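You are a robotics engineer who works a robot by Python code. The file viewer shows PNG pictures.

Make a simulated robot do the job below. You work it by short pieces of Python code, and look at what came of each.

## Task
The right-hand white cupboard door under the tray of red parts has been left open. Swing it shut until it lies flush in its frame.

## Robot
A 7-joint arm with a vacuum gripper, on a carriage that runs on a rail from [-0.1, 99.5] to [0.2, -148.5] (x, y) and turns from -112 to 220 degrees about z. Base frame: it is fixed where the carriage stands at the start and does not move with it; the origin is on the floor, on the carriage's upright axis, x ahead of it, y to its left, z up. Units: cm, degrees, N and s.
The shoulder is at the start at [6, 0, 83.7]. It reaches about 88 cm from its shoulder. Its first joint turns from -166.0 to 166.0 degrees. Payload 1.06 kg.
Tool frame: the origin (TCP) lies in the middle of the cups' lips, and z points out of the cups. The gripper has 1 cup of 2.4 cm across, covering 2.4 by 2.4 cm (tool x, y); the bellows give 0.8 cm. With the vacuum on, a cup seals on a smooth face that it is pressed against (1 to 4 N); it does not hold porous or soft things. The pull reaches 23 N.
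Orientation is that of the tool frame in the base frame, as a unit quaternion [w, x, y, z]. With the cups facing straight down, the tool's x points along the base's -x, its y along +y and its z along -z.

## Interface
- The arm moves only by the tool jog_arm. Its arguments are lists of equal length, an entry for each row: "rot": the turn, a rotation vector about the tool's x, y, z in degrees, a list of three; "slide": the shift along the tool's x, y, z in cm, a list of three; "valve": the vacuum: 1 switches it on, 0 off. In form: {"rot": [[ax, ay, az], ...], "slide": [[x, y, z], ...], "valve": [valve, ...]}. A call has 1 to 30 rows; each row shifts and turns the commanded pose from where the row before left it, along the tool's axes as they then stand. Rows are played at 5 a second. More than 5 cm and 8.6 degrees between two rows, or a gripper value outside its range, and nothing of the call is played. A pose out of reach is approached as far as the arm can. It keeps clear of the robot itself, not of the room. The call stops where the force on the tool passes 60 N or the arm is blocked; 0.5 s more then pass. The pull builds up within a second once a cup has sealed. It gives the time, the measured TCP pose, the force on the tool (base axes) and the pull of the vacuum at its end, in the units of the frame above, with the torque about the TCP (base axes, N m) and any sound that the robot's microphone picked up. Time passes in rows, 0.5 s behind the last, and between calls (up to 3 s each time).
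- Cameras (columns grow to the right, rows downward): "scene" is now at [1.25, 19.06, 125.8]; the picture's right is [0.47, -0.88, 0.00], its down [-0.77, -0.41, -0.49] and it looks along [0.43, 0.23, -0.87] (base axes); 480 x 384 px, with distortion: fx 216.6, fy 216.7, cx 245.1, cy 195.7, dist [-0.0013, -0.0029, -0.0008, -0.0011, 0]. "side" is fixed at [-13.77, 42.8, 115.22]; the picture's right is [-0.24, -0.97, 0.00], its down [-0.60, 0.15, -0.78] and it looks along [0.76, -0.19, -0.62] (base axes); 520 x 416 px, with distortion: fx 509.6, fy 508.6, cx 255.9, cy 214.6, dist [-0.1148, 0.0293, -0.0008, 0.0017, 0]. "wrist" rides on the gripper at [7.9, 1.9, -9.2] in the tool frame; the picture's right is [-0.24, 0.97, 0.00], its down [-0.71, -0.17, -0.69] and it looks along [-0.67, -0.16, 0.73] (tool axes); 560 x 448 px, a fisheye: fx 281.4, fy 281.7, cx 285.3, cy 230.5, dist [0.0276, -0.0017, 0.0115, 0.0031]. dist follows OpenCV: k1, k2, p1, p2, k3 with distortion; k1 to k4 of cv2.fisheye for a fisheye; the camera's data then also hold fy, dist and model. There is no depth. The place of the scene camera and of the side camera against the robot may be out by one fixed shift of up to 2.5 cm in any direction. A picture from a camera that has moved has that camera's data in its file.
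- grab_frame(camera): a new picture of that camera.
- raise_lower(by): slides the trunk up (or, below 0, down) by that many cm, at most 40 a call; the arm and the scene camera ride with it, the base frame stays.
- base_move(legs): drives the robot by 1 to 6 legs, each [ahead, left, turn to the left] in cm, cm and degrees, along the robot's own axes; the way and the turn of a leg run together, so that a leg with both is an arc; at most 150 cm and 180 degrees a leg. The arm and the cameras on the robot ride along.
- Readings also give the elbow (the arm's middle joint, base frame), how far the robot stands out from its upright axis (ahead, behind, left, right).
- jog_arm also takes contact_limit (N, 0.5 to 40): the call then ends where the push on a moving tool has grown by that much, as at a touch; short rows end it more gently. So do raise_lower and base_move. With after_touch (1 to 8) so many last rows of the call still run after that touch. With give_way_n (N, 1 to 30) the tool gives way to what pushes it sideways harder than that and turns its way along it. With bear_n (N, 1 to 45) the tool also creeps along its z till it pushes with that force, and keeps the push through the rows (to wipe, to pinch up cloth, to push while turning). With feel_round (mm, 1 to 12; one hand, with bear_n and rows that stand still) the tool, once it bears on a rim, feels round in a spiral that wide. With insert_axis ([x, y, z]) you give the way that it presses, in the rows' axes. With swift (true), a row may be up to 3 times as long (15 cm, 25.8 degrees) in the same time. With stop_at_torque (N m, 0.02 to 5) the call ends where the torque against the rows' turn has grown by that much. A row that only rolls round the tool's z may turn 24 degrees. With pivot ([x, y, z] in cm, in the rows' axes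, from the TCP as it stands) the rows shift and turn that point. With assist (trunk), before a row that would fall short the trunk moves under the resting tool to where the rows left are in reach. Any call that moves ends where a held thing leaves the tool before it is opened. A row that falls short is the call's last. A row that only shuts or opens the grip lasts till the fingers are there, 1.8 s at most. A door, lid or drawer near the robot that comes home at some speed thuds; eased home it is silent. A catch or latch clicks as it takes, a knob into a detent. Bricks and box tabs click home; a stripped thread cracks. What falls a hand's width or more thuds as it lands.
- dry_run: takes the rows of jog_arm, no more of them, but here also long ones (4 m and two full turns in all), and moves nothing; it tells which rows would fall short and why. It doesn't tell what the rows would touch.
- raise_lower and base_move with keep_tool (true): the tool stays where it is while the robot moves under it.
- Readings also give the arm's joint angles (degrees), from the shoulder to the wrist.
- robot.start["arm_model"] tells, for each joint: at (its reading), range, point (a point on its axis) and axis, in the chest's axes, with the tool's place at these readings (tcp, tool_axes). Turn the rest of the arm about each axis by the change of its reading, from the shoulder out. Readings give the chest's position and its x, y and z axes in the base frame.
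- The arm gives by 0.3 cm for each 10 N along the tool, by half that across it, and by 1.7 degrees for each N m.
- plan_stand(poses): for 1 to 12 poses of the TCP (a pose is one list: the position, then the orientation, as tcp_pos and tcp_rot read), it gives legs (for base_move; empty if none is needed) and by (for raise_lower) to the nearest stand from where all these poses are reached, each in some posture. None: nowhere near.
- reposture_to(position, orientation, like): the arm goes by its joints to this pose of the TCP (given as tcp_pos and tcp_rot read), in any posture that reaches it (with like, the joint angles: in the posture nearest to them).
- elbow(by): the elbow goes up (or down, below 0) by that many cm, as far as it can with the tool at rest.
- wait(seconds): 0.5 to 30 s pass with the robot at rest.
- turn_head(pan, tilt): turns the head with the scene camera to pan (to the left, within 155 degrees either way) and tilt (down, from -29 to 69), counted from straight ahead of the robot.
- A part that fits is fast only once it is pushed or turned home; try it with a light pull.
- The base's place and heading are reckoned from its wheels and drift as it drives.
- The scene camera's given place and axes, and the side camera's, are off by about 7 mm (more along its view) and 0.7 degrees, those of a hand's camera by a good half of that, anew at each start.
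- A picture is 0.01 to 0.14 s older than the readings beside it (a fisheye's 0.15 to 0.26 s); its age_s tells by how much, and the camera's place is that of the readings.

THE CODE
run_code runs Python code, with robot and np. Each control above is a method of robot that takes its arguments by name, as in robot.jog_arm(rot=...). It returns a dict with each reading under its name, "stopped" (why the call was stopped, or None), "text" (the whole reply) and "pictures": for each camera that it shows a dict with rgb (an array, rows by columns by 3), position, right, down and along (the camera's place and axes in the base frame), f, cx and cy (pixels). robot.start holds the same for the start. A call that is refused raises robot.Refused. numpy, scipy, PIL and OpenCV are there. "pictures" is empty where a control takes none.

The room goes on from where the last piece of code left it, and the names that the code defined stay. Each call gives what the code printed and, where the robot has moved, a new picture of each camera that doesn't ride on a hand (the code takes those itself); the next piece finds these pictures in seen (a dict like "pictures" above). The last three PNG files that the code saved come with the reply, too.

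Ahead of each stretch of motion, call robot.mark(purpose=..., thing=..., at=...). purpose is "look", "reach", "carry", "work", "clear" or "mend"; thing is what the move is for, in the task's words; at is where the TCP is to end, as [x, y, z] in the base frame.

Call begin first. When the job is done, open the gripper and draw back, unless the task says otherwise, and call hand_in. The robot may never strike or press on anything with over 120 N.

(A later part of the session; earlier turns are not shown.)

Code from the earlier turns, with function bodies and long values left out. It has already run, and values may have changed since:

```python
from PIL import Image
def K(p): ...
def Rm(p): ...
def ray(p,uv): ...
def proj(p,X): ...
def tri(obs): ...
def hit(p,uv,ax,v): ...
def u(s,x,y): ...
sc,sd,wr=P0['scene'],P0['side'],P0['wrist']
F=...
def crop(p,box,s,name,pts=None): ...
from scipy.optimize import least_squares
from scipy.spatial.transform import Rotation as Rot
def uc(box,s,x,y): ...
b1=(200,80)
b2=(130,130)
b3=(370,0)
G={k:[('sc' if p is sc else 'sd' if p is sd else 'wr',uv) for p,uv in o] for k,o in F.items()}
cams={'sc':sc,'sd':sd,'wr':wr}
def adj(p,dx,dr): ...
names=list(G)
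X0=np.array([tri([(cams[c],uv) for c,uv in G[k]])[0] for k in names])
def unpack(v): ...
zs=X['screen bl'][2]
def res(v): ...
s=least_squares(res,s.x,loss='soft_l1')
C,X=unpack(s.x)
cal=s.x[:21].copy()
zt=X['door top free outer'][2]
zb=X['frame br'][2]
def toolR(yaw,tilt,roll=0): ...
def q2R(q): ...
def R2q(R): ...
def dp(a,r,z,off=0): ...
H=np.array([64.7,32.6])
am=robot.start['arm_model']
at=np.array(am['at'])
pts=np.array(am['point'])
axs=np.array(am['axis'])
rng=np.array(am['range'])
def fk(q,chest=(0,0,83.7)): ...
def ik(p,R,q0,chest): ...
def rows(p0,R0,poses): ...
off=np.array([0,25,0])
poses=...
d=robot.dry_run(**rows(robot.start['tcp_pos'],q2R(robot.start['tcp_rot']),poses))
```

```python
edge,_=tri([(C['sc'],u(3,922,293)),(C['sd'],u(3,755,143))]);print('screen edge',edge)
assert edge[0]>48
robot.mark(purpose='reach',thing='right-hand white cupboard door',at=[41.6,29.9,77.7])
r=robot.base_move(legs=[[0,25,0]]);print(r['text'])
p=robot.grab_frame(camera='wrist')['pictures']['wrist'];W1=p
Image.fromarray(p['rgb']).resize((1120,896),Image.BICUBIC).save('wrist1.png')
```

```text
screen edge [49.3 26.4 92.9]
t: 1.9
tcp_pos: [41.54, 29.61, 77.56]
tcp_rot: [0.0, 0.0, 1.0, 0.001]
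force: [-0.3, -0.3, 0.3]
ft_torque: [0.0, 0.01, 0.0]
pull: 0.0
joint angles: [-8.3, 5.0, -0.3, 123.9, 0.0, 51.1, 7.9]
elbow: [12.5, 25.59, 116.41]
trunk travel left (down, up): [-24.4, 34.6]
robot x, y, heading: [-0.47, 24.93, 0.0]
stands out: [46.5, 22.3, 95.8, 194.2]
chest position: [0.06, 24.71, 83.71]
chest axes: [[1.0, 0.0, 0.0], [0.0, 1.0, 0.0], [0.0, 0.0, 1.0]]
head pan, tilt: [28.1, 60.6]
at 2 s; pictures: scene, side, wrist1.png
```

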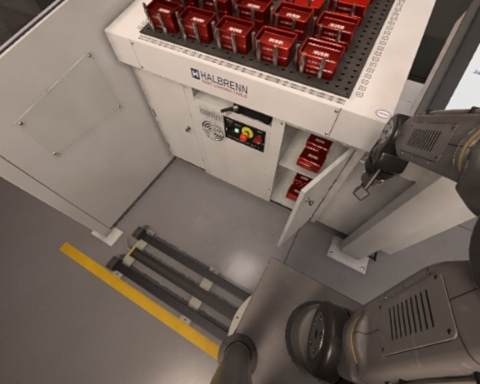

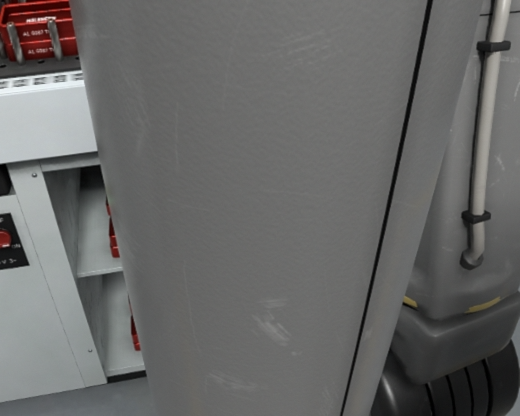

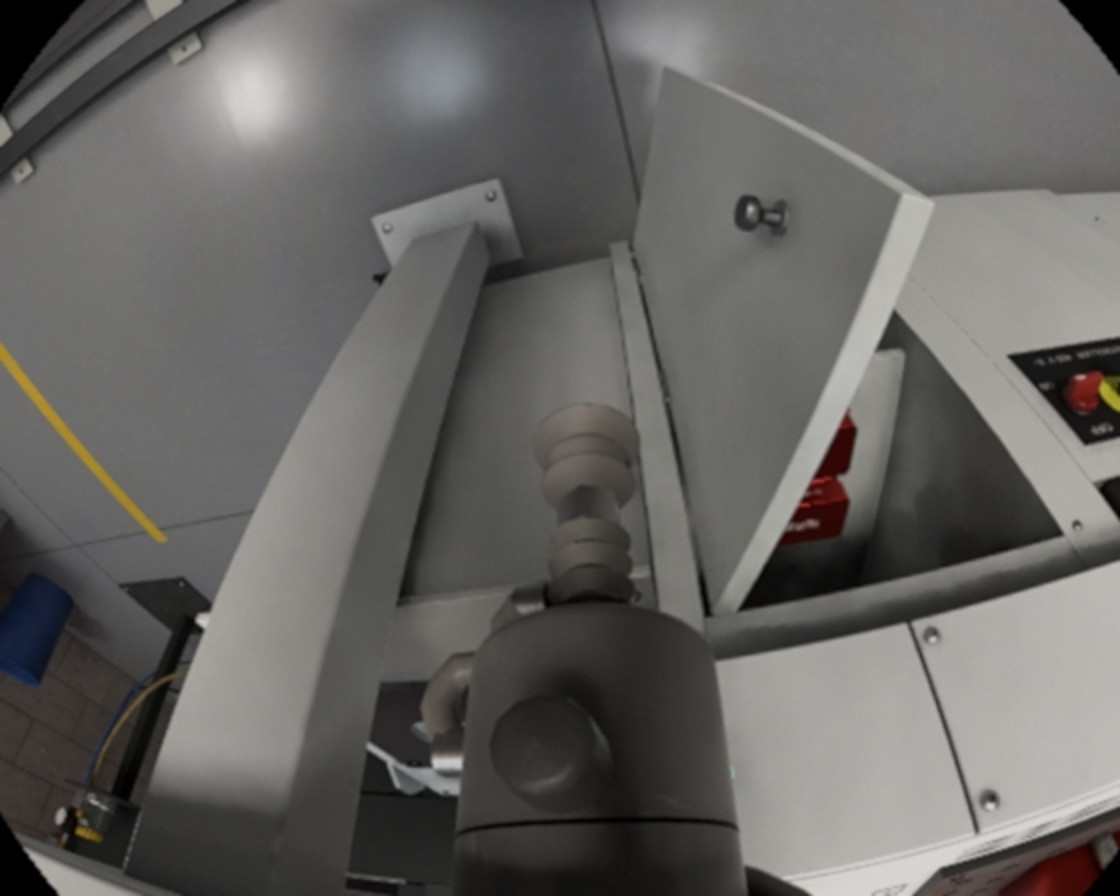

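```python
S1=seen['scene']
new={'door top free outer':(903,194),'door top free inner':(934,204),'door top hinge outer':(714,614),'knob':(748,213),'door bottom free':(664,68),'frame screw':(1077,525),'screw up':(989,799),'screw dn':(932,635),'foot screw l':(491,196),'foot screw r':(387,228),'frame br':(610,245),'hinge top':(668,400),'plate fl':(499,179),'plate fr':(371,218),'plate bl':(522,257)}
for k,v in new.items():
    G[k]=[o for o in G[k] if o[0]!='w1']+[('w1',u(2,*v))]
G['frame tl']=[('sd',u(3,130,516)),('w1',u(2,1063,535))]
G['frame tr']=[('sd',u(3,594,456)),('w1',u(2,705,617))]
X['frame tl']=np.array([64.6,58.8,69.1]);X['frame tr']=np.array([64.7,32.3,69.1])
names=list(G)
def unpack(v):
    sh=v[:3]
    C={'sc':adj(sc,sh+v[3:6],v[6:9]),'sd':adj(sd,sh+v[9:12],v[12:15]),'wr':adj(wr,v[15:18],v[18:21]),'w1':adj(W1,v[15:18],v[18:21])}
    return C,dict(zip(names,v[21:].reshape(-1,3)))
s=least_squares(res,np.r_[cal,np.array([X[k] for k in names]).ravel()],loss='soft_l1')
C,X=unpack(s.x);cal=s.x[:21].copy();print(s.cost,s.x[:21].round(2).reshape(-1,3))
for k in names: print(k,X[k].round(1),[float(np.round(np.linalg.norm(proj(C[c],X[k])[0]-uv),1)) for c,uv in G[k]])
from scipy.spatial.transform import Slerp
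p0=np.array(r['tcp_pos']);R0=q2R(r['tcp_rot']);ch=np.array(r['chest position'])
p1=dp(70,19.5,63.5,3.5);R1=toolR(70,0)
q0=np.array(r['joint angles'])
print('cartesian')
sl=Slerp([0,1],Rot.concatenate([R0,R1]));q=q0.copy()
for t in np.linspace(0,1,15):
    p=p0+(p1-p0)*t;q,e=ik(p,sl(t),q,ch);J=fk(q,ch)[2];print(q.round(0),round(e,2),p.round(0),J[3].round(0),J[5].round(0),(p+sl(t).apply([7.9,1.9,-9.2])).round(0))
q1,e=ik(p1,R1,np.array([10,58,-4,123,-82,-94,0.]),ch)
print('joint',q1)
for t in np.linspace(0,1,11):
    q=q0+(q1-q0)*t;p,R,J=fk(q,ch);print(q.round(0),p.round(0),J[3].round(0),J[5].round(0),(p+R.apply([7.9,1.9,-9.2])).round(0))
```

```text
17.45288478938535 [[ 1.3  -1.3   0.5 ]
 [-0.32 -0.26  0.07]
 [-0.11  0.07  0.1 ]
 [ 0.91 -0.02  0.07]
 [-0.48  0.27 -0.83]
 [ 0.01 -0.5   0.03]
 [ 0.08  0.13 -0.62]]
door top free outer [40.6 41.4 68.7] [0.3, 0.3, 0.1]
door top free inner [41.  42.7 68.9] [0.4, 0.1, 0.0]
door top hinge outer [65.1 32.4 68.8] [0.7, 0.2, 0.3, 0.3]
knob [44.4 37.9 58.8] [0.4, 0.2, 0.3, 0.5]
door bottom free [40.7 41.4 10. ] [0.4, 0.2, 0.8]
frame screw [65.  59.8 68.6] [0.1, 0.2, 0.2]
table corner top [60.  29.2 85.6] [0.6, 0.3]
table corner bot [60.  29.2 74.6] [1.0, 0.3, 0.3]
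screw up [60.1 43.1 84.2] [0.6, 0.7, 0.2]
screw dn [60.1 43.1 75.6] [0.2, 0.2, 0.2]
low table screw [68.4 27.1 64.2] [0.5, 0.1, 0.1]
foot screw l [54.5 13.4  1.6] [0.2, 0.2, 0.3, 0.2]
foot screw r [54.5 -4.5  1.5] [0.2, 0.3, 0.3, 0.2]
frame br [65.  29.3  6.8] [0.4, 0.5, 0.4, 0.4]
screen bl [50.3 26.1 88.3] [0.2, 0.1]
carriage corner [17.9 18.1 67.4] [0.3, 0.1]
hinge top [64.7 32.2 47.1] [0.6, 0.1, 0.2, 0.3]
plate fl [52.2 15.2  1.2] [0.9, 0.5, 0.6, 0.5]
plate fr [52.  -6.4  1.2] [0.3, 0.1, 0.1, 0.2]
plate bl [65.8 15.1  1.3] [0.2, 0.1, 0.5, 0.7]
low corner [66.  28.6 63.9] [0.1, 0.4, 0.3]
frame tl [65.1 58.2 69. ] [0.1, 0.1]
frame tr [64.9 31.8 69. ] [0.1, 0.1]
cartesian
[ -8.   5.  -0. 124.   0.  51.   8.] 0.0 [42. 30. 78.] [ 12.  26. 116.] [42. 30. 97.] [34. 31. 87.]
[ -7.   3.  -0. 128.   5.  43.  -1.] 0.0 [42. 30. 77.] [ 12.  25. 117.] [40. 29. 96.] [33. 31. 85.]
[ -5.   3.  -0. 132.  13.  35. -13.] 0.0 [42. 31. 76.] [ 11.  25. 117.] [38. 28. 95.] [32. 30. 83.]
[ -3.   3.   0. 136.  27.  28. -31.] 0.0 [42. 31. 75.] [ 11.  25. 117.] [37. 26. 93.] [32. 29. 81.]
[  0.   4.   2. 139.  48.  24. -57.] 0.0 [43. 31. 74.] [ 12.  25. 117.] [36. 25. 91.] [32. 29. 79.]
[  4.   6.   3. 141.  72.  25. -87.] 0.0 [43. 32. 73.] [ 13.  24. 116.] [35. 24. 89.] [32. 28. 77.]
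[   6.    9.    2.  143.   91.   30. -112.] 0.0 [43. 32. 72.] [ 15.  24. 116.] [34. 23. 87.] [32. 28. 74.]
[   8.   14.    2.  144.  102.   38. -130.] 0.0 [43. 33. 71.] [ 18.  23. 115.] [34. 22. 84.] [33. 27. 72.]
[   9.   20.    1.  144.  107.   46. -142.] 0.0 [44. 33. 70.] [ 21.  22. 114.] [34. 21. 81.] [33. 27. 69.]
[  11.   26.    1.  143.  109.   55. -152.] 0.0 [44. 34. 69.] [ 24.  21. 112.] [34. 20. 78.] [34. 27. 67.]
[  13.   33.    2.  141.  108.   63. -160.] 0.0 [44. 34. 68.] [ 27.  20. 110.] [34. 19. 76.] [35. 27. 65.]
[  15.   39.    2.  137.  106.   70. -167.] 0.0 [44. 35. 67.] [ 29.  19. 107.] [35. 18. 73.] [36. 27. 62.]
[  13.   46.   -0.  133.  104.   78. -172.] 0.0 [45. 35. 66.] [ 32.  19. 104.] [36. 18. 69.] [37. 27. 60.]
[  -9.   55.  -22.  129.  110.  102. -172.] 0.01 [45. 36. 65.] [ 35.  28. 100.] [37. 17. 66.] [39. 27. 58.]
[ -18.   64.  -29.  123.  115.  115. -172.] 0.52 [45. 36. 64.] [36. 33. 95.] [39. 17. 64.] [40. 28. 56.]
joint [  9.13458704  57.7432663   -3.47338445 123.18375745 -81.02401881 -93.03712971  -0.40514228]
[ -8.   5.  -0. 124.   0.  51.   8.] [42. 30. 78.] [ 13.  26. 116.] [42. 30. 97.] [34. 32. 87.]
[ -7.  10.  -1. 124.  -8.  37.   7.] [46. 27. 75.] [ 16.  26. 116.] [43. 29. 94.] [37. 29. 82.]
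[ -5.  16.  -1. 124. -16.  22.   6.] [51. 26. 72.] [ 18.  26. 115.] [44. 27. 91.] [40. 27. 78.]
[ -3.  21.  -1. 124. -24.   8.   5.] [54. 25. 70.] [ 21.  25. 113.] [44. 26. 87.] [42. 25. 74.]
[ -1.  26.  -2. 124. -32.  -7.   5.] [56. 26. 68.] [ 24.  25. 112.] [45. 25. 84.] [45. 23. 70.]
[  0.  31.  -2. 124. -41. -21.   4.] [57. 27. 66.] [ 26.  24. 110.] [45. 23. 80.] [46. 23. 67.]
[  2.  37.  -2. 123. -49. -35.   3.] [57. 29. 64.] [ 29.  24. 108.] [44. 22. 77.] [47. 23. 64.]
[  4.  42.  -3. 123. -57. -50.   2.] [56. 32. 63.] [ 31.  23. 106.] [43. 21. 73.] [47. 24. 61.]
[  6.  47.  -3. 123. -65. -64.   1.] [53. 34. 62.] [ 33.  22. 104.] [42. 19. 70.] [45. 25. 58.]
[  7.  52.  -3. 123. -73. -79.   0.] [49. 36. 62.] [ 34.  21. 101.] [40. 18. 67.] [43. 27. 56.]
[  9.  58.  -3. 123. -81. -93.  -0.] [45. 36. 63.] [36. 20. 98.] [38. 17. 63.] [40. 28. 56.]
at 2 s; pictures: none, as the robot has not moved
```

```python
H=np.array([64.95,32.2]);RAD=19.5;ZC=64.0
p1=dp(69.6,RAD,ZC,2.5);R1=toolR(69.6,0)
q1,e=ik(p1,R1,np.array([12,58,0,123,-82,-90,0.]),ch);print(q1.round(0),e)
w0=fk(q0,ch)[2][5];w1=fk(q1,ch)[2][5]
N=20;path=[];q=q0.copy()
nrm=np.array([-np.cos(np.radians(69.6)),-np.sin(np.radians(69.6))])
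for i in range(1,N+1):
    x=i/N;t=.5*x+.5*(3*x*x-2*x**3)
    w=w0+(w1-w0)*t+np.array([-3.5,0,0])*np.sin(np.pi*t)
    q=q0+(q1-q0)*t
    def f(v):
        qq=q.copy();qq[[0,1,3]]=v;return fk(qq,ch)[2][5]-w
    q[[0,1,3]]=least_squares(f,q[[0,1,3]]).x
    p,R,J=fk(q,ch);path.append((p,R))
    print(q.round(0),p.round(1),J[5].round(0),'door',round((p[:2]-H)@nrm,1),'cam',round(((p+R.apply([7.9,1.9,-9.2]))[:2]-H)@nrm,1))
A=rows(p0,R0,path)
print(np.linalg.norm(A['rot'],axis=1).round(1),np.linalg.norm(A['slide'],axis=1).round(1))
d=robot.dry_run(**rows(p0,R0,path+[(dp(a,RAD,ZC,o),toolR(a,0)) for a,o in[(69.6,0),(55,0),(40,0),(25,0),(10,0),(0,-1),(0,10)]]));print(d)
```

```text
[ 12.  57.   0. 123. -81. -90.   0.] 3.882351996172661e-05
[ -8.   5.  -0. 125.  -2.  47.   8.] [42.1 28.9 76.7] [41. 29. 96.] door 11.1 cam 12.2
[ -7.   6.  -0. 127.  -5.  42.   7.] [42.7 28.  75.6] [41. 29. 95.] door 11.7 cam 13.0
[ -7.   7.  -0. 129.  -9.  36.   7.] [43.3 27.1 74.4] [40. 28. 94.] door 12.4 cam 14.0
[ -6.   8.  -0. 131. -12.  30.   7.] [43.9 26.3 73.1] [40. 28. 92.] door 12.9 cam 15.1
[ -5.   9.  -0. 133. -16.  23.   6.] [44.6 25.6 71.7] [39. 27. 91.] door 13.2 cam 16.1
[ -4.  11.  -0. 135. -21.  15.   6.] [45.3 25.3 70.3] [38. 27. 89.] door 13.3 cam 17.0
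[ -2.  13.  -0. 137. -26.   7.   5.] [46.  25.4 68.8] [38. 26. 87.] door 13.0 cam 17.7
[ -1.  16.  -0. 138. -31.  -2.   5.] [46.5 25.9 67.3] [37. 25. 85.] door 12.4 cam 18.2
[  0.  20.  -0. 139. -36. -11.   4.] [47.  26.7 65.8] [37. 25. 83.] door 11.4 cam 18.4
[  2.  23.   0. 139. -41. -19.   4.] [47.4 27.9 64.5] [37. 24. 81.] door 10.2 cam 18.3
[  3.  27.   0. 138. -46. -28.   3.] [47.6 29.3 63.3] [37. 23. 79.] door 8.8 cam 17.9
[  4.  32.   0. 138. -51. -37.   3.] [47.7 30.9 62.4] [37. 22. 77.] door 7.3 cam 17.3
[  6.  36.   0. 136. -56. -45.   3.] [47.7 32.4 61.9] [37. 22. 75.] door 5.8 cam 16.4
[  7.  40.   0. 134. -60. -53.   2.] [47.7 33.8 61.7] [37. 21. 73.] door 4.6 cam 15.5
[  8.  43.   0. 133. -65. -61.   2.] [47.5 34.9 61.8] [37. 20. 71.] door 3.5 cam 14.6
[  9.  47.   0. 130. -69. -68.   1.] [47.2 35.8 62.1] [38. 20. 69.] door 2.8 cam 13.7
[ 10.  50.   0. 128. -73. -75.   1.] [46.9 36.3 62.6] [38. 19. 68.] door 2.4 cam 13.0
[ 11.  53.   0. 126. -76. -81.   1.] [46.5 36.6 63.1] [38. 19. 66.] door 2.3 cam 12.4
[ 11.  55.   0. 125. -79. -86.   0.] [46.1 36.7 63.6] [39. 18. 65.] door 2.3 cam 12.0
[ 12.  57.   0. 123. -81. -90.   0.] [45.8 36.7 64. ] [39. 18. 64.] door 2.5 cam 11.7
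[3.2 3.8 4.4 4.9 5.3 5.7 6.1 6.4 6.8 7.1 7.5 7.8 7.9 8.  7.8 7.5 7.  6.3 5.4 4.4] [1.2 1.5 1.6 1.7 1.6 1.6 1.6 1.7 1.8 1.8 1.9 1.8 1.6 1.4 1.2 1.  0.8 0.7 0.6 0.5]
{'stopped': None, 'text': 'every row is in reach', 'every row is in reach': '', 'pictures': {}}
at 2 s; pictures: scene, side
```

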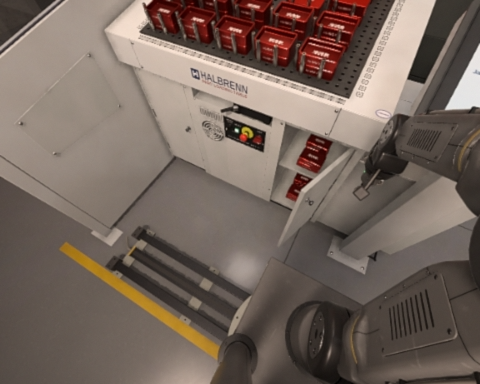

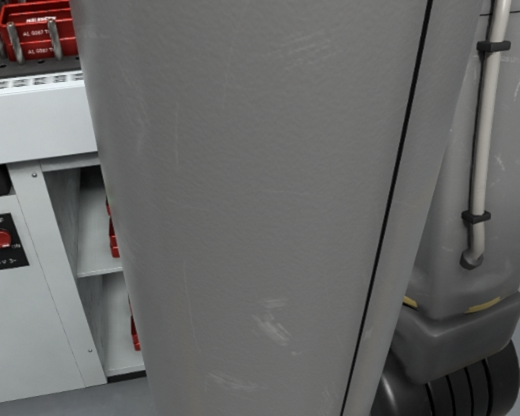

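```python
path2=[]
for i,(p,R) in enumerate(path):
    x=(i+1)/N;t=.5*x+.5*(3*x*x-2*x**3)
    tgt=p.copy();tgt[2]=ZC+(p0[2]-ZC)*(1-t)**1.6
    tgt[0]=p0[0]+(p1[0]-p0[0])*t+3.2*np.sin(np.pi*t)
    tgt[1]=p0[1]+(p1[1]-p0[1])*t-3.0*np.sin(np.pi*t)
    q=q0+(q1-q0)*t
    def f(v):
        qq=q.copy();qq[[0,1,3]]=v;return fk(qq,ch)[0]-tgt
    q[[0,1,3]]=least_squares(f,q[[0,1,3]]).x
    p,R,J=fk(q,ch);path2.append((p,R))
    print(q.round(0),p.round(1),J[5].round(0),'door',round((p[:2]-H)@nrm,1))
A=rows(p0,R0,path2)
print(np.linalg.norm(A['rot'],axis=1).round(1),np.linalg.norm(A['slide'],axis=1).round(1))
for nm,pa in(('p1',path),('p2',path2),('straight',[path2[-1]])):
  for roll in(140,-140):
    print(nm,roll,robot.dry_run(**rows(p0,R0,pa+[(p1,toolR(69.6,0,roll))]))['text'])
```

```text
[ -9.   5.  -0. 126.  -2.  47.   8.] [41.9 29.5 76.9] [41. 30. 97.] door 10.5
[-10.   5.  -0. 127.  -5.  42.   7.] [42.5 29.5 76.2] [40. 30. 96.] door 10.4
[-10.   5.  -0. 130.  -9.  36.   7.] [43.  29.4 75.3] [39. 31. 95.] door 10.3
[-10.   5.  -0. 132. -12.  30.   7.] [43.7 29.3 74.4] [39. 31. 94.] door 10.1
[-10.   6.  -0. 134. -16.  23.   6.] [44.3 29.3 73.4] [38. 30. 92.] door 10.0
[ -9.   7.  -0. 136. -21.  15.   6.] [45.  29.3 72.4] [37. 30. 91.] door 9.7
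[ -8.   8.  -0. 138. -26.   7.   5.] [45.6 29.3 71.4] [36. 29. 89.] door 9.5
[ -6.  10.  -0. 140. -31.  -2.   5.] [46.1 29.5 70.4] [36. 28. 87.] door 9.1
[ -4.  13.  -0. 141. -36. -11.   4.] [46.5 29.8 69.4] [36. 27. 86.] door 8.7
[ -2.  16.   0. 142. -41. -19.   4.] [46.9 30.1 68.5] [35. 26. 84.] door 8.2
[  1.  19.   0. 142. -46. -28.   3.] [47.1 30.6 67.6] [35. 24. 82.] door 7.7
[  4.  23.   0. 142. -51. -37.   3.] [47.2 31.2 66.8] [35. 23. 80.] door 7.1
[  6.  28.   0. 141. -56. -45.   3.] [47.1 31.9 66.1] [35. 22. 78.] door 6.5
[  9.  32.   0. 139. -60. -53.   2.] [47.  32.7 65.6] [36. 20. 76.] door 5.8
[ 10.  37.   0. 137. -65. -61.   2.] [46.8 33.4 65.1] [36. 19. 74.] door 5.2
[ 11.  42.   0. 134. -69. -68.   1.] [46.6 34.2 64.7] [36. 19. 71.] door 4.5
[ 12.  46.   0. 132. -73. -75.   1.] [46.4 34.9 64.4] [37. 18. 69.] door 3.9
[ 12.  51.   0. 129. -76. -81.   1.] [46.2 35.6 64.2] [38. 18. 67.] door 3.4
[ 12.  54.   0. 126. -79. -86.   0.] [46.  36.2 64. ] [38. 18. 65.] door 2.9
[ 12.  57.   0. 123. -81. -90.   0.] [45.8 36.7 64. ] [39. 18. 64.] door 2.5
[4.  4.9 5.5 5.9 6.2 6.3 6.3 6.3 6.3 6.3 6.5 6.7 6.9 7.1 7.2 7.2 6.9 6.5 5.8 4.8] [0.7 0.9 1.  1.1 1.2 1.2 1.2 1.2 1.1 1.1 1.  1.  1.  1.  0.9 0.9 0.8 0.7 0.6 0.5]
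p1 140 every row is in reach
p1 -140 every row is in reach
p2 140 every row is in reach
p2 -140 every row is in reach
straight 140 every row is in reach
straight -140 every row is in reach
at 2 s; pictures: scene, side
```

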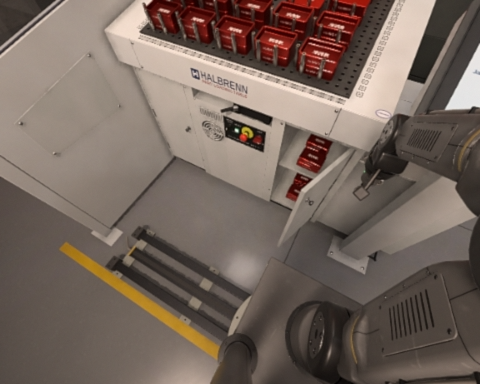

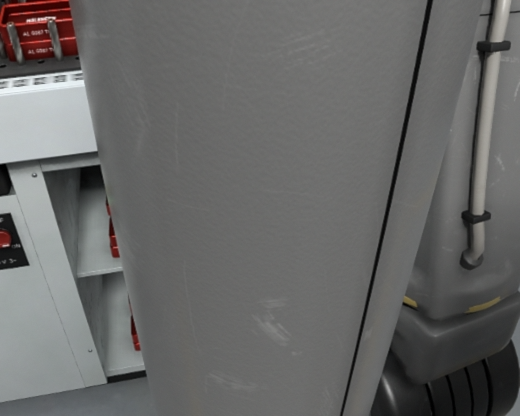

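```python
robot.mark(purpose='reach',thing='right-hand white cupboard door',at=[float(v) for v in p1.round(1)])
r=robot.jog_arm(**A);print(r['text'])
def wshot(name):
    p=robot.grab_frame(camera='wrist')['pictures']['wrist']
    Image.fromarray(p['rgb']).resize((1120,896),Image.BICUBIC).save(name);return p
W2=wshot('wrist2.png')
print(p1,R2q(R1))
w2=adj(W2,cal[15:18],cal[18:21])
for k in('knob','door top free outer','door top hinge outer'):print(k,proj(w2,X[k])*2+.5)
```

```text
t: 6.4
tcp_pos: [45.89, 36.6, 64.06]
tcp_rot: [0.581, -0.404, 0.581, 0.402]
force: [-0.3, -0.4, 0.4]
ft_torque: [0.01, 0.0, 0.0]
pull: 0.1
joint angles: [24.4, 57.9, 12.5, 122.9, -87.3, -79.3, -0.8]
elbow: [33.57, 13.11, 98.13]
joints allow a turn about the tool's z of: [170.0, -170.0]
trunk travel left (down, up): [-24.4, 34.6]
robot x, y, heading: [0.13, 24.85, -0.0]
stands out: [47.1, 22.3, 95.8, 194.3]
chest position: [0.05, 24.75, 83.7]
chest axes: [[1.0, 0.0, -0.0001], [0.0, 1.0, 0.0], [0.0001, 0.0, 1.0]]
head pan, tilt: [28.1, 60.6]
[45.80157109 36.65394995 64.        ] [0.5806401741444126, -0.4035554338248293, 0.5806401741444126, 0.4035554338248293]
knob [[612.4521987  160.36751511]]
door top free outer [[820.97386523 447.689602  ]]
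door top hinge outer [[173.32729887 547.99659347]]
at 6 s; pictures: scene, side, wrist2.png
```

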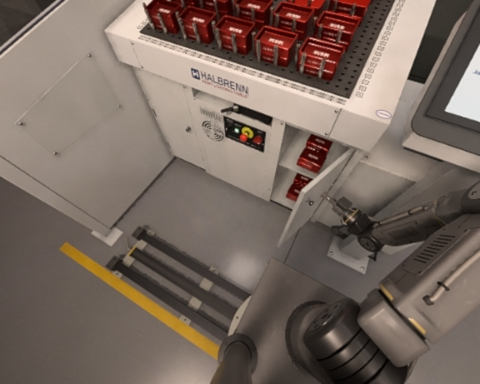

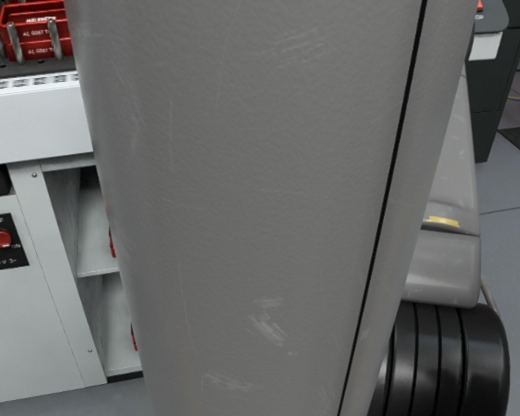

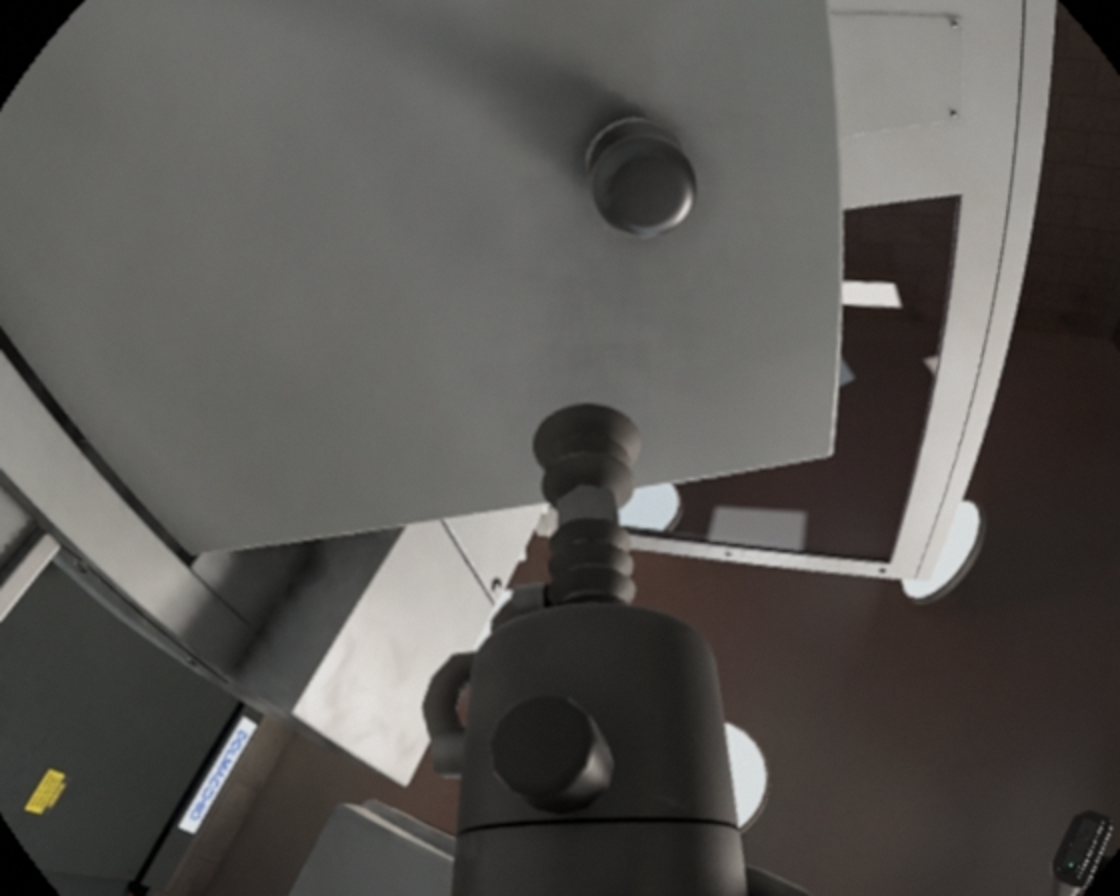

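```python
Rd=q2R(robot.start['tcp_rot'])
def wadj(p,q):
    D=q2R(q)*Rd.inv();return adj(p,D.apply(cal[15:18]),D.apply(cal[18:21]))
w2=wadj(W2,r['tcp_rot'])
for k in('knob','door top free outer','door top hinge outer'):print(k,proj(w2,X[k])*2+.5)
assert np.linalg.norm(proj(w2,X['door top free outer'])[0]*2+.5-[832,455])<15
angs=[68,66]+list(np.linspace(63.3,12.5,18))+[10,8.2,7]
arc=[(dp(69.6,RAD,ZC,o),toolR(69.6,0)) for o in(1.8,1.1,.5,0)]+[(dp(a,RAD,ZC),toolR(a,0)) for a in angs]
B=rows(p1,R1,arc)
d=robot.dry_run(**B);print(d['text']);assert 'every row' in d['text']
robot.mark(purpose='work',thing='right-hand white cupboard door',at=[float(v) for v in dp(0,RAD,ZC).round(1)])
r=robot.jog_arm(**B);print(r['text']);print(arc[-1][0])
W3=wshot('wrist3.png')
```

```text
knob [[626.5746712 165.8292566]]
door top free outer [[833.23992108 455.35325324]]
door top hinge outer [[173.57476617 563.61985152]]
every row is in reach
t: 12.3
tcp_pos: [62.51, 51.53, 63.79]
tcp_rot: [0.707, -0.044, 0.704, 0.042]
force: [0.2, 0.1, -0.1]
ft_torque: [0.0, 0.03, 0.01]
pull: 0.0
joint angles: [1.7, 74.5, 41.4, 101.8, 3.4, -84.7, -40.2]
elbow: [38.78, 26.57, 89.85]
joints allow a turn about the tool's z of: [260.0, -250.0]
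trunk travel left (down, up): [-24.4, 34.6]
robot x, y, heading: [0.13, 24.85, -0.0]
stands out: [62.8, 22.3, 95.8, 194.3]
chest position: [0.04, 24.75, 83.7]
chest axes: [[1.0, 0.0, 0.0], [0.0, 1.0, 0.0], [0.0, 0.0, 1.0]]
head pan, tilt: [28.1, 60.6]
[62.5735478  51.55464996 64.        ]
at 12 s; pictures: scene, side, wrist3.png
```

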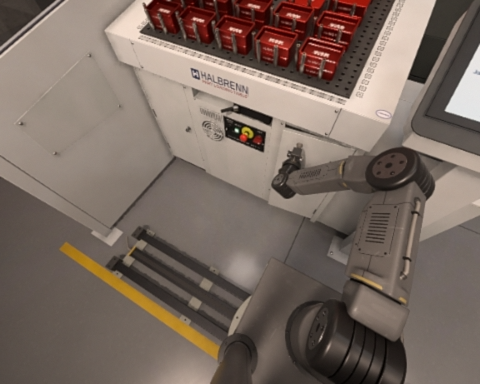

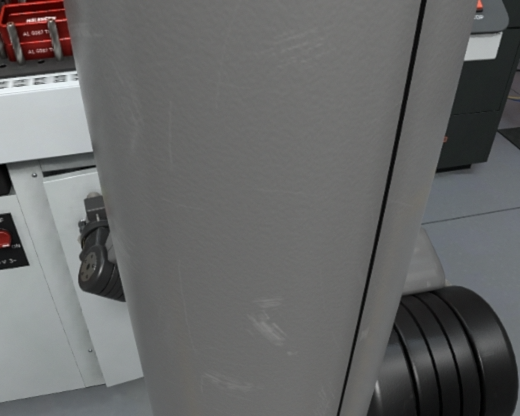

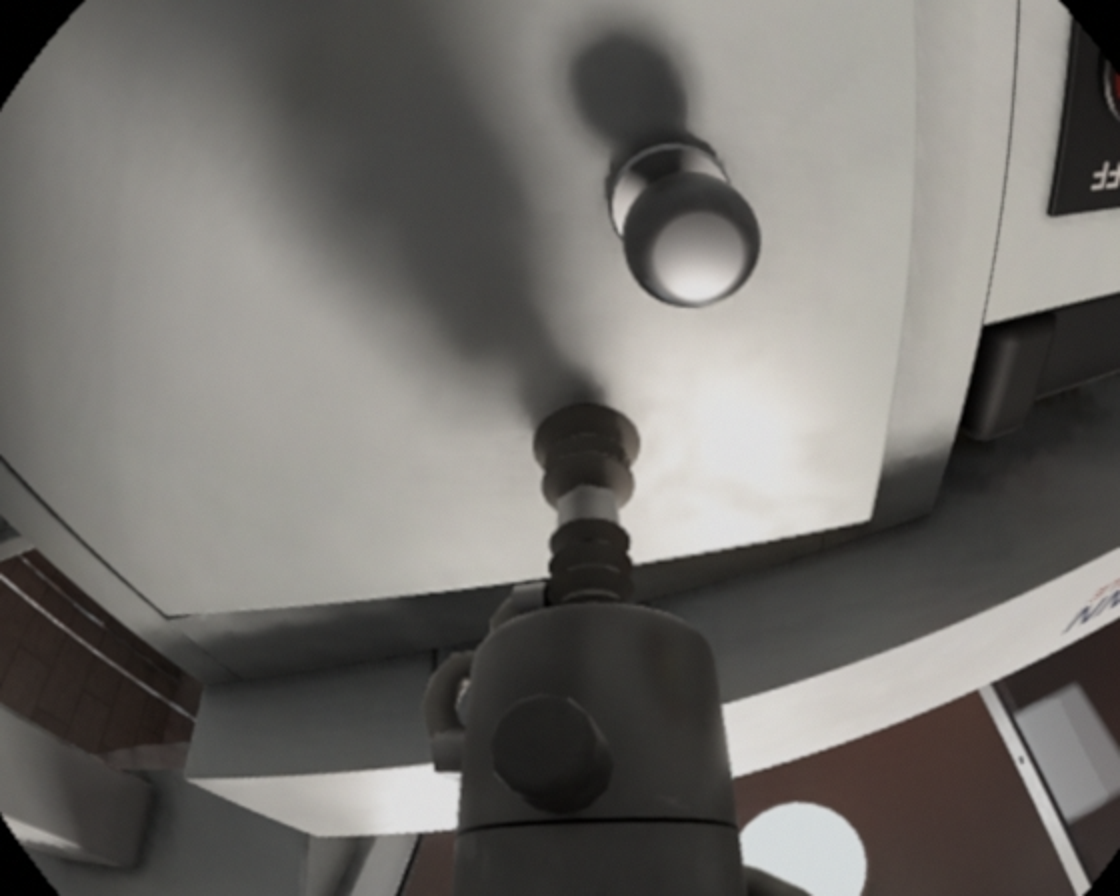

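```python
fin=[(dp(a,RAD,ZC),toolR(a,0)) for a in np.linspace(6.2,0,9)]+[(dp(0,RAD,ZC,-o),toolR(0,0)) for o in np.arange(.2,1.61,.2)]
r=robot.jog_arm(**rows(*arc[-1],fin),contact_limit=9);print(r['text'])
W4=wshot('wrist4.png')
crop(robot.grab_frame(camera='side')['pictures']['side'],(0,140,160,416),4,'c2.png')
```

```text
t: 15.8
tcp_pos: [65.64, 51.88, 63.92]
tcp_rot: [0.709, -0.003, 0.705, 0.001]
force: [-5.1, -1.5, -0.4]
ft_torque: [-0.03, 0.02, 0.03]
pull: 0.0
joint angles: [-0.7, 77.2, 43.2, 93.4, 8.9, -84.5, -43.6]
elbow: [38.47, 27.45, 88.33]
joints allow a turn about the tool's z of: [250.0, -240.0]
trunk travel left (down, up): [-24.4, 34.6]
robot x, y, heading: [0.13, 24.85, -0.0]
stands out: [64.9, 22.3, 95.8, 194.3]
chest position: [0.02, 24.75, 83.65]
chest axes: [[1.0, 0.0, 0.0003], [0.0, 1.0, 0.0001], [-0.0003, -0.0001, 1.0]]
head pan, tilt: [28.1, 60.6]
heard: click
stopped in row 15: the force on the tool changed by as much as was asked; the commanded pose now lies on the row's line, as far along as the tool got
at 16 s; pictures: scene, side, wrist4.png, c2.png
```

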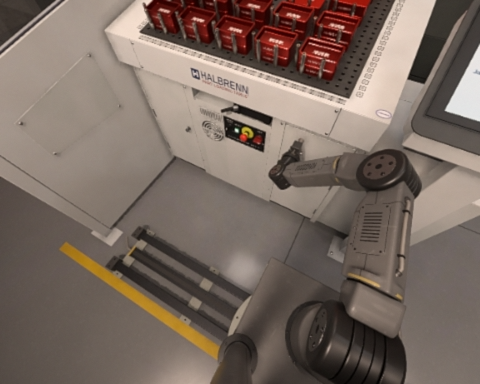

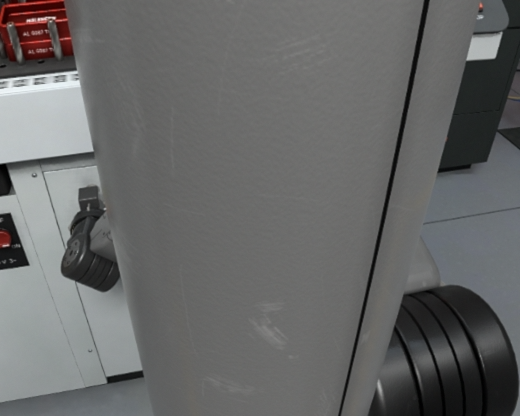

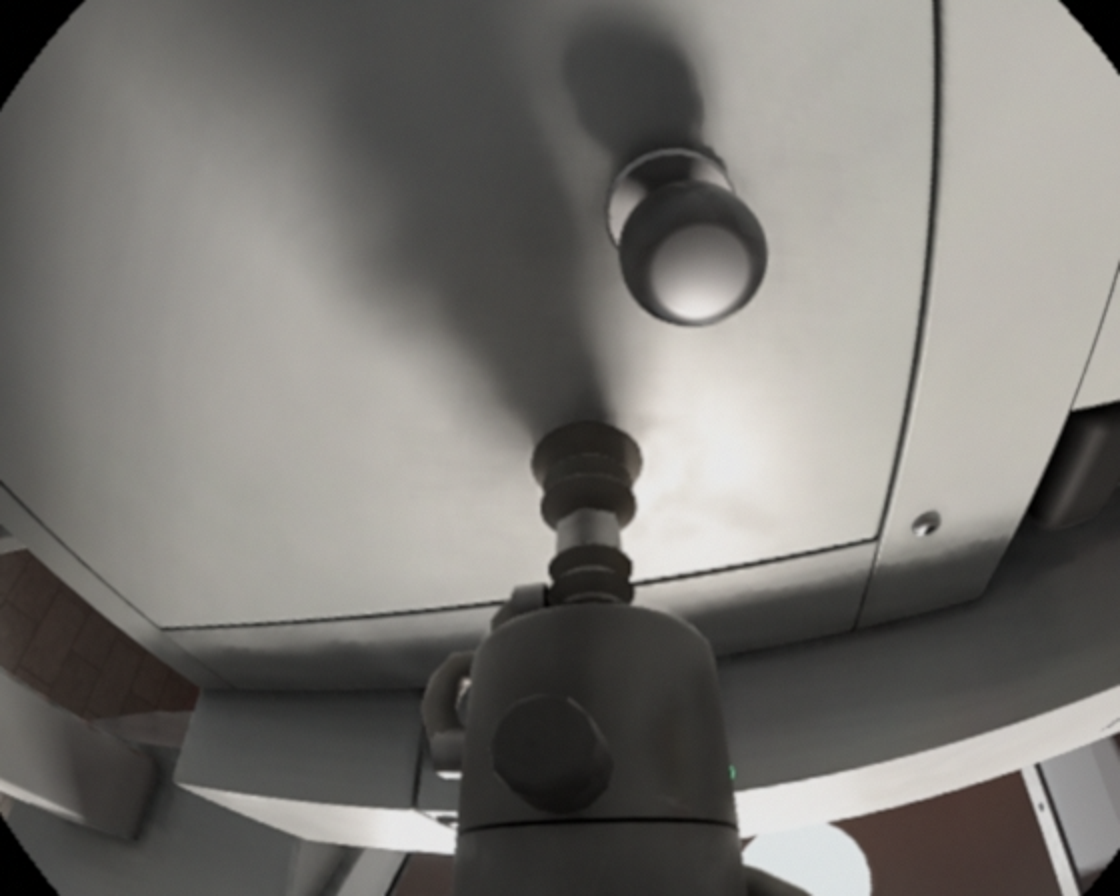

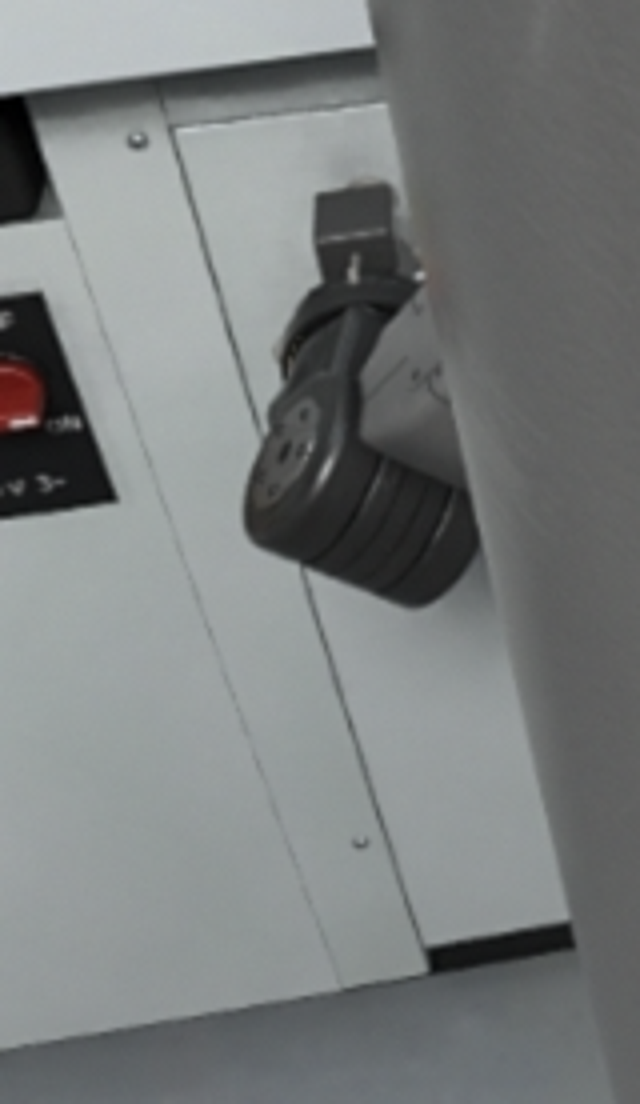

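```python
st=[.6,1.4,2.2,2.6,2.6,2.2,1.4,.6]
D=dict(rot=[[0,0,0]]*len(st),slide=[[0,0,-v] for v in st],valve=[0]*len(st))
d=robot.dry_run(**D);print(d['text']);assert 'every row' in d['text']
robot.mark(purpose='clear',thing='right-hand white cupboard door',at=[52.1,51.8,64.0])
r=robot.jog_arm(**D);print(r['text'])
W5=wshot('wrist5.png')
S5=robot.grab_frame(camera='side')['pictures']['side']
crop(S5,(20,150,100,220),12,'c2.png')
crop(robot.grab_frame(camera='scene')['pictures']['scene'],(150,70,380,240),5,'c1.png')
```

```text
every row is in reach
t: 17.9
tcp_pos: [52.18, 51.68, 63.86]
tcp_rot: [0.707, -0.001, 0.707, -0.001]
force: [-0.1, -0.1, 0.1]
ft_torque: [-0.02, -0.01, -0.02]
pull: 0.1
joint angles: [-1.9, 75.8, 45.2, 115.4, 11.9, -106.3, -41.3]
elbow: [38.66, 28.64, 89.28]
joints allow a turn about the tool's z of: [260.0, -210.0]
trunk travel left (down, up): [-24.4, 34.6]
robot x, y, heading: [0.13, 24.85, -0.0]
stands out: [52.2, 22.3, 95.8, 194.3]
chest position: [0.04, 24.75, 83.66]
chest axes: [[1.0, 0.0, 0.0], [0.0, 1.0, 0.0], [0.0, 0.0, 1.0]]
head pan, tilt: [28.1, 60.6]
at 18 s; pictures: scene, side, wrist5.png, c2.png, c1.png
```

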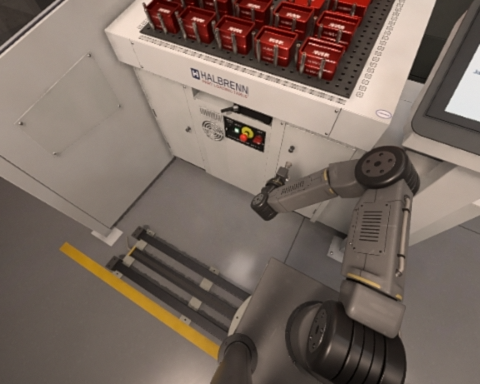

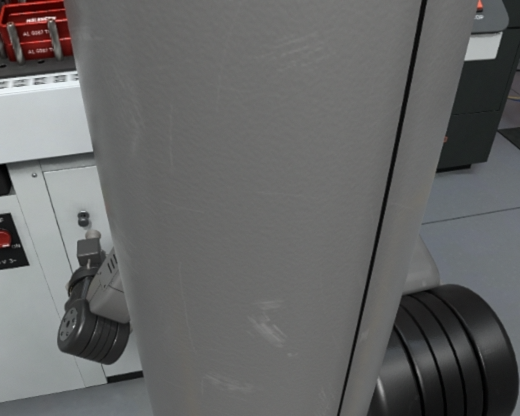

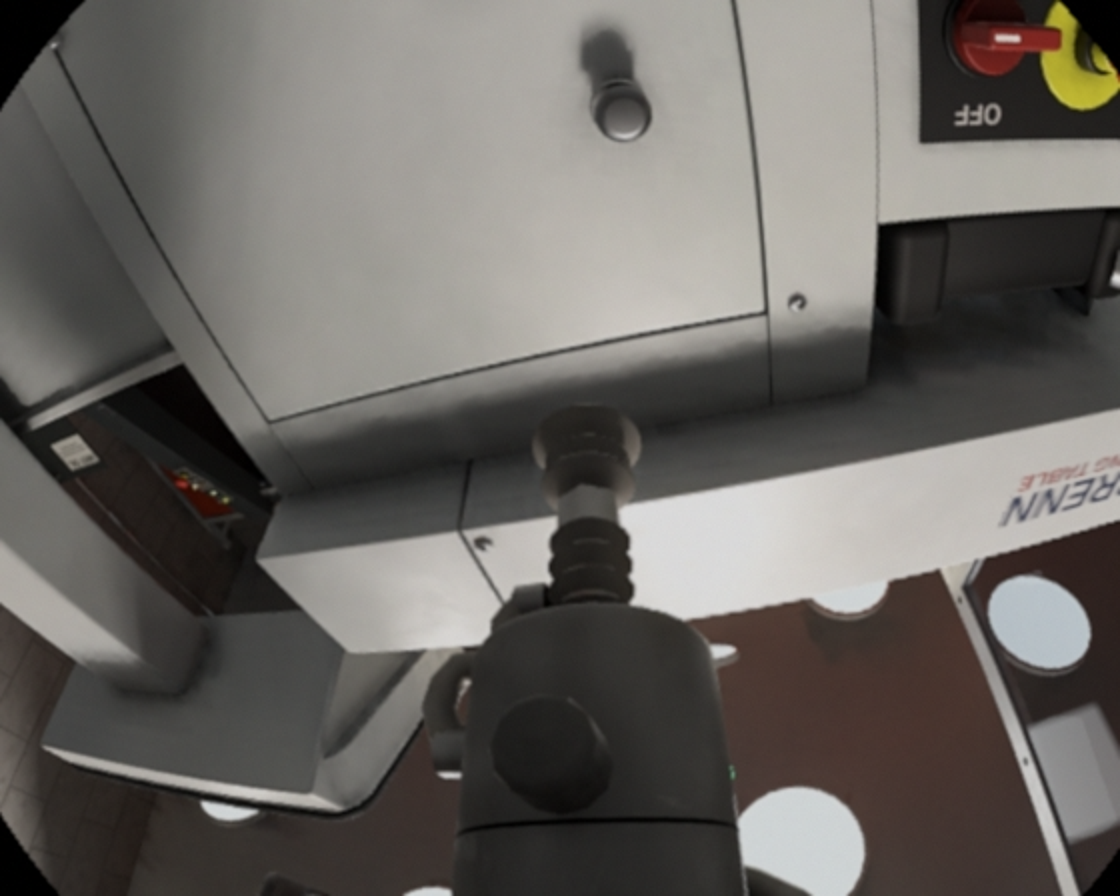

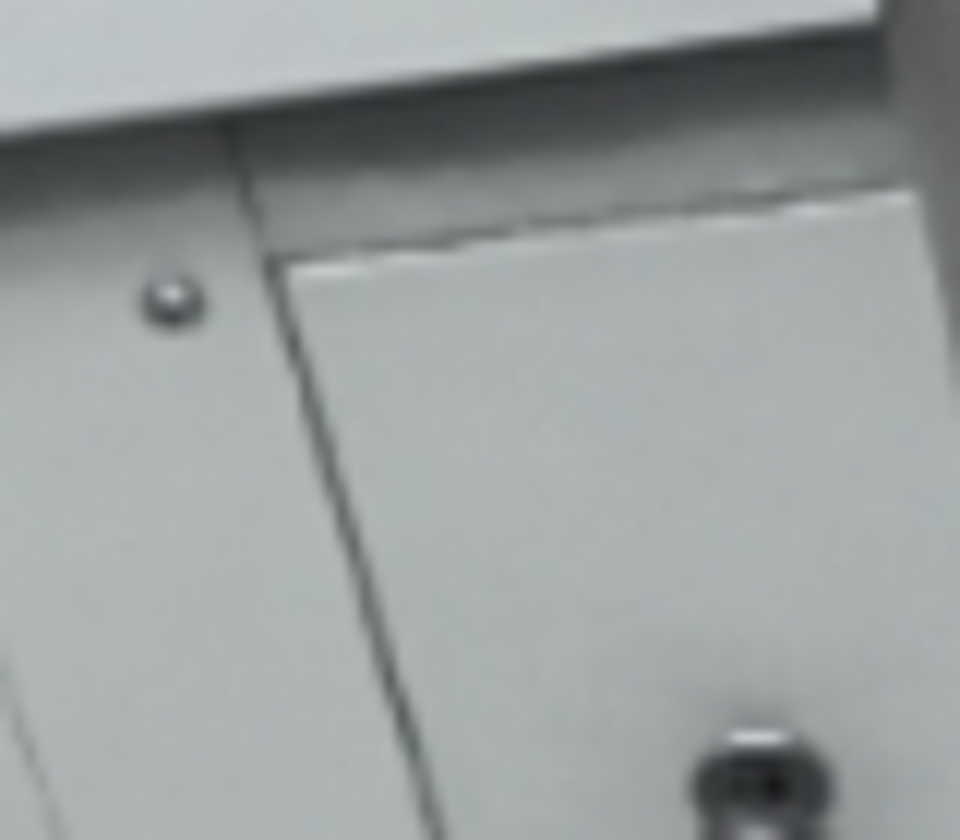

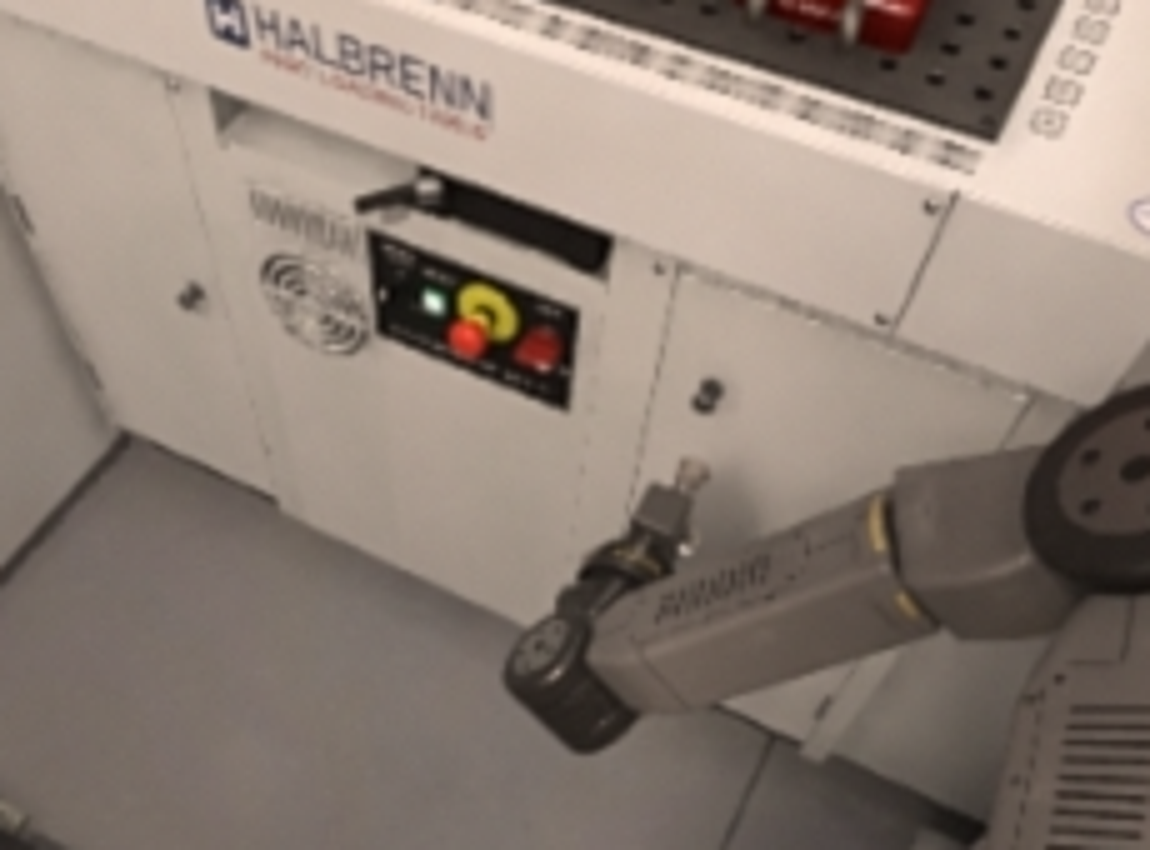

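Request:
hand_in()

```text
Handed in.
```

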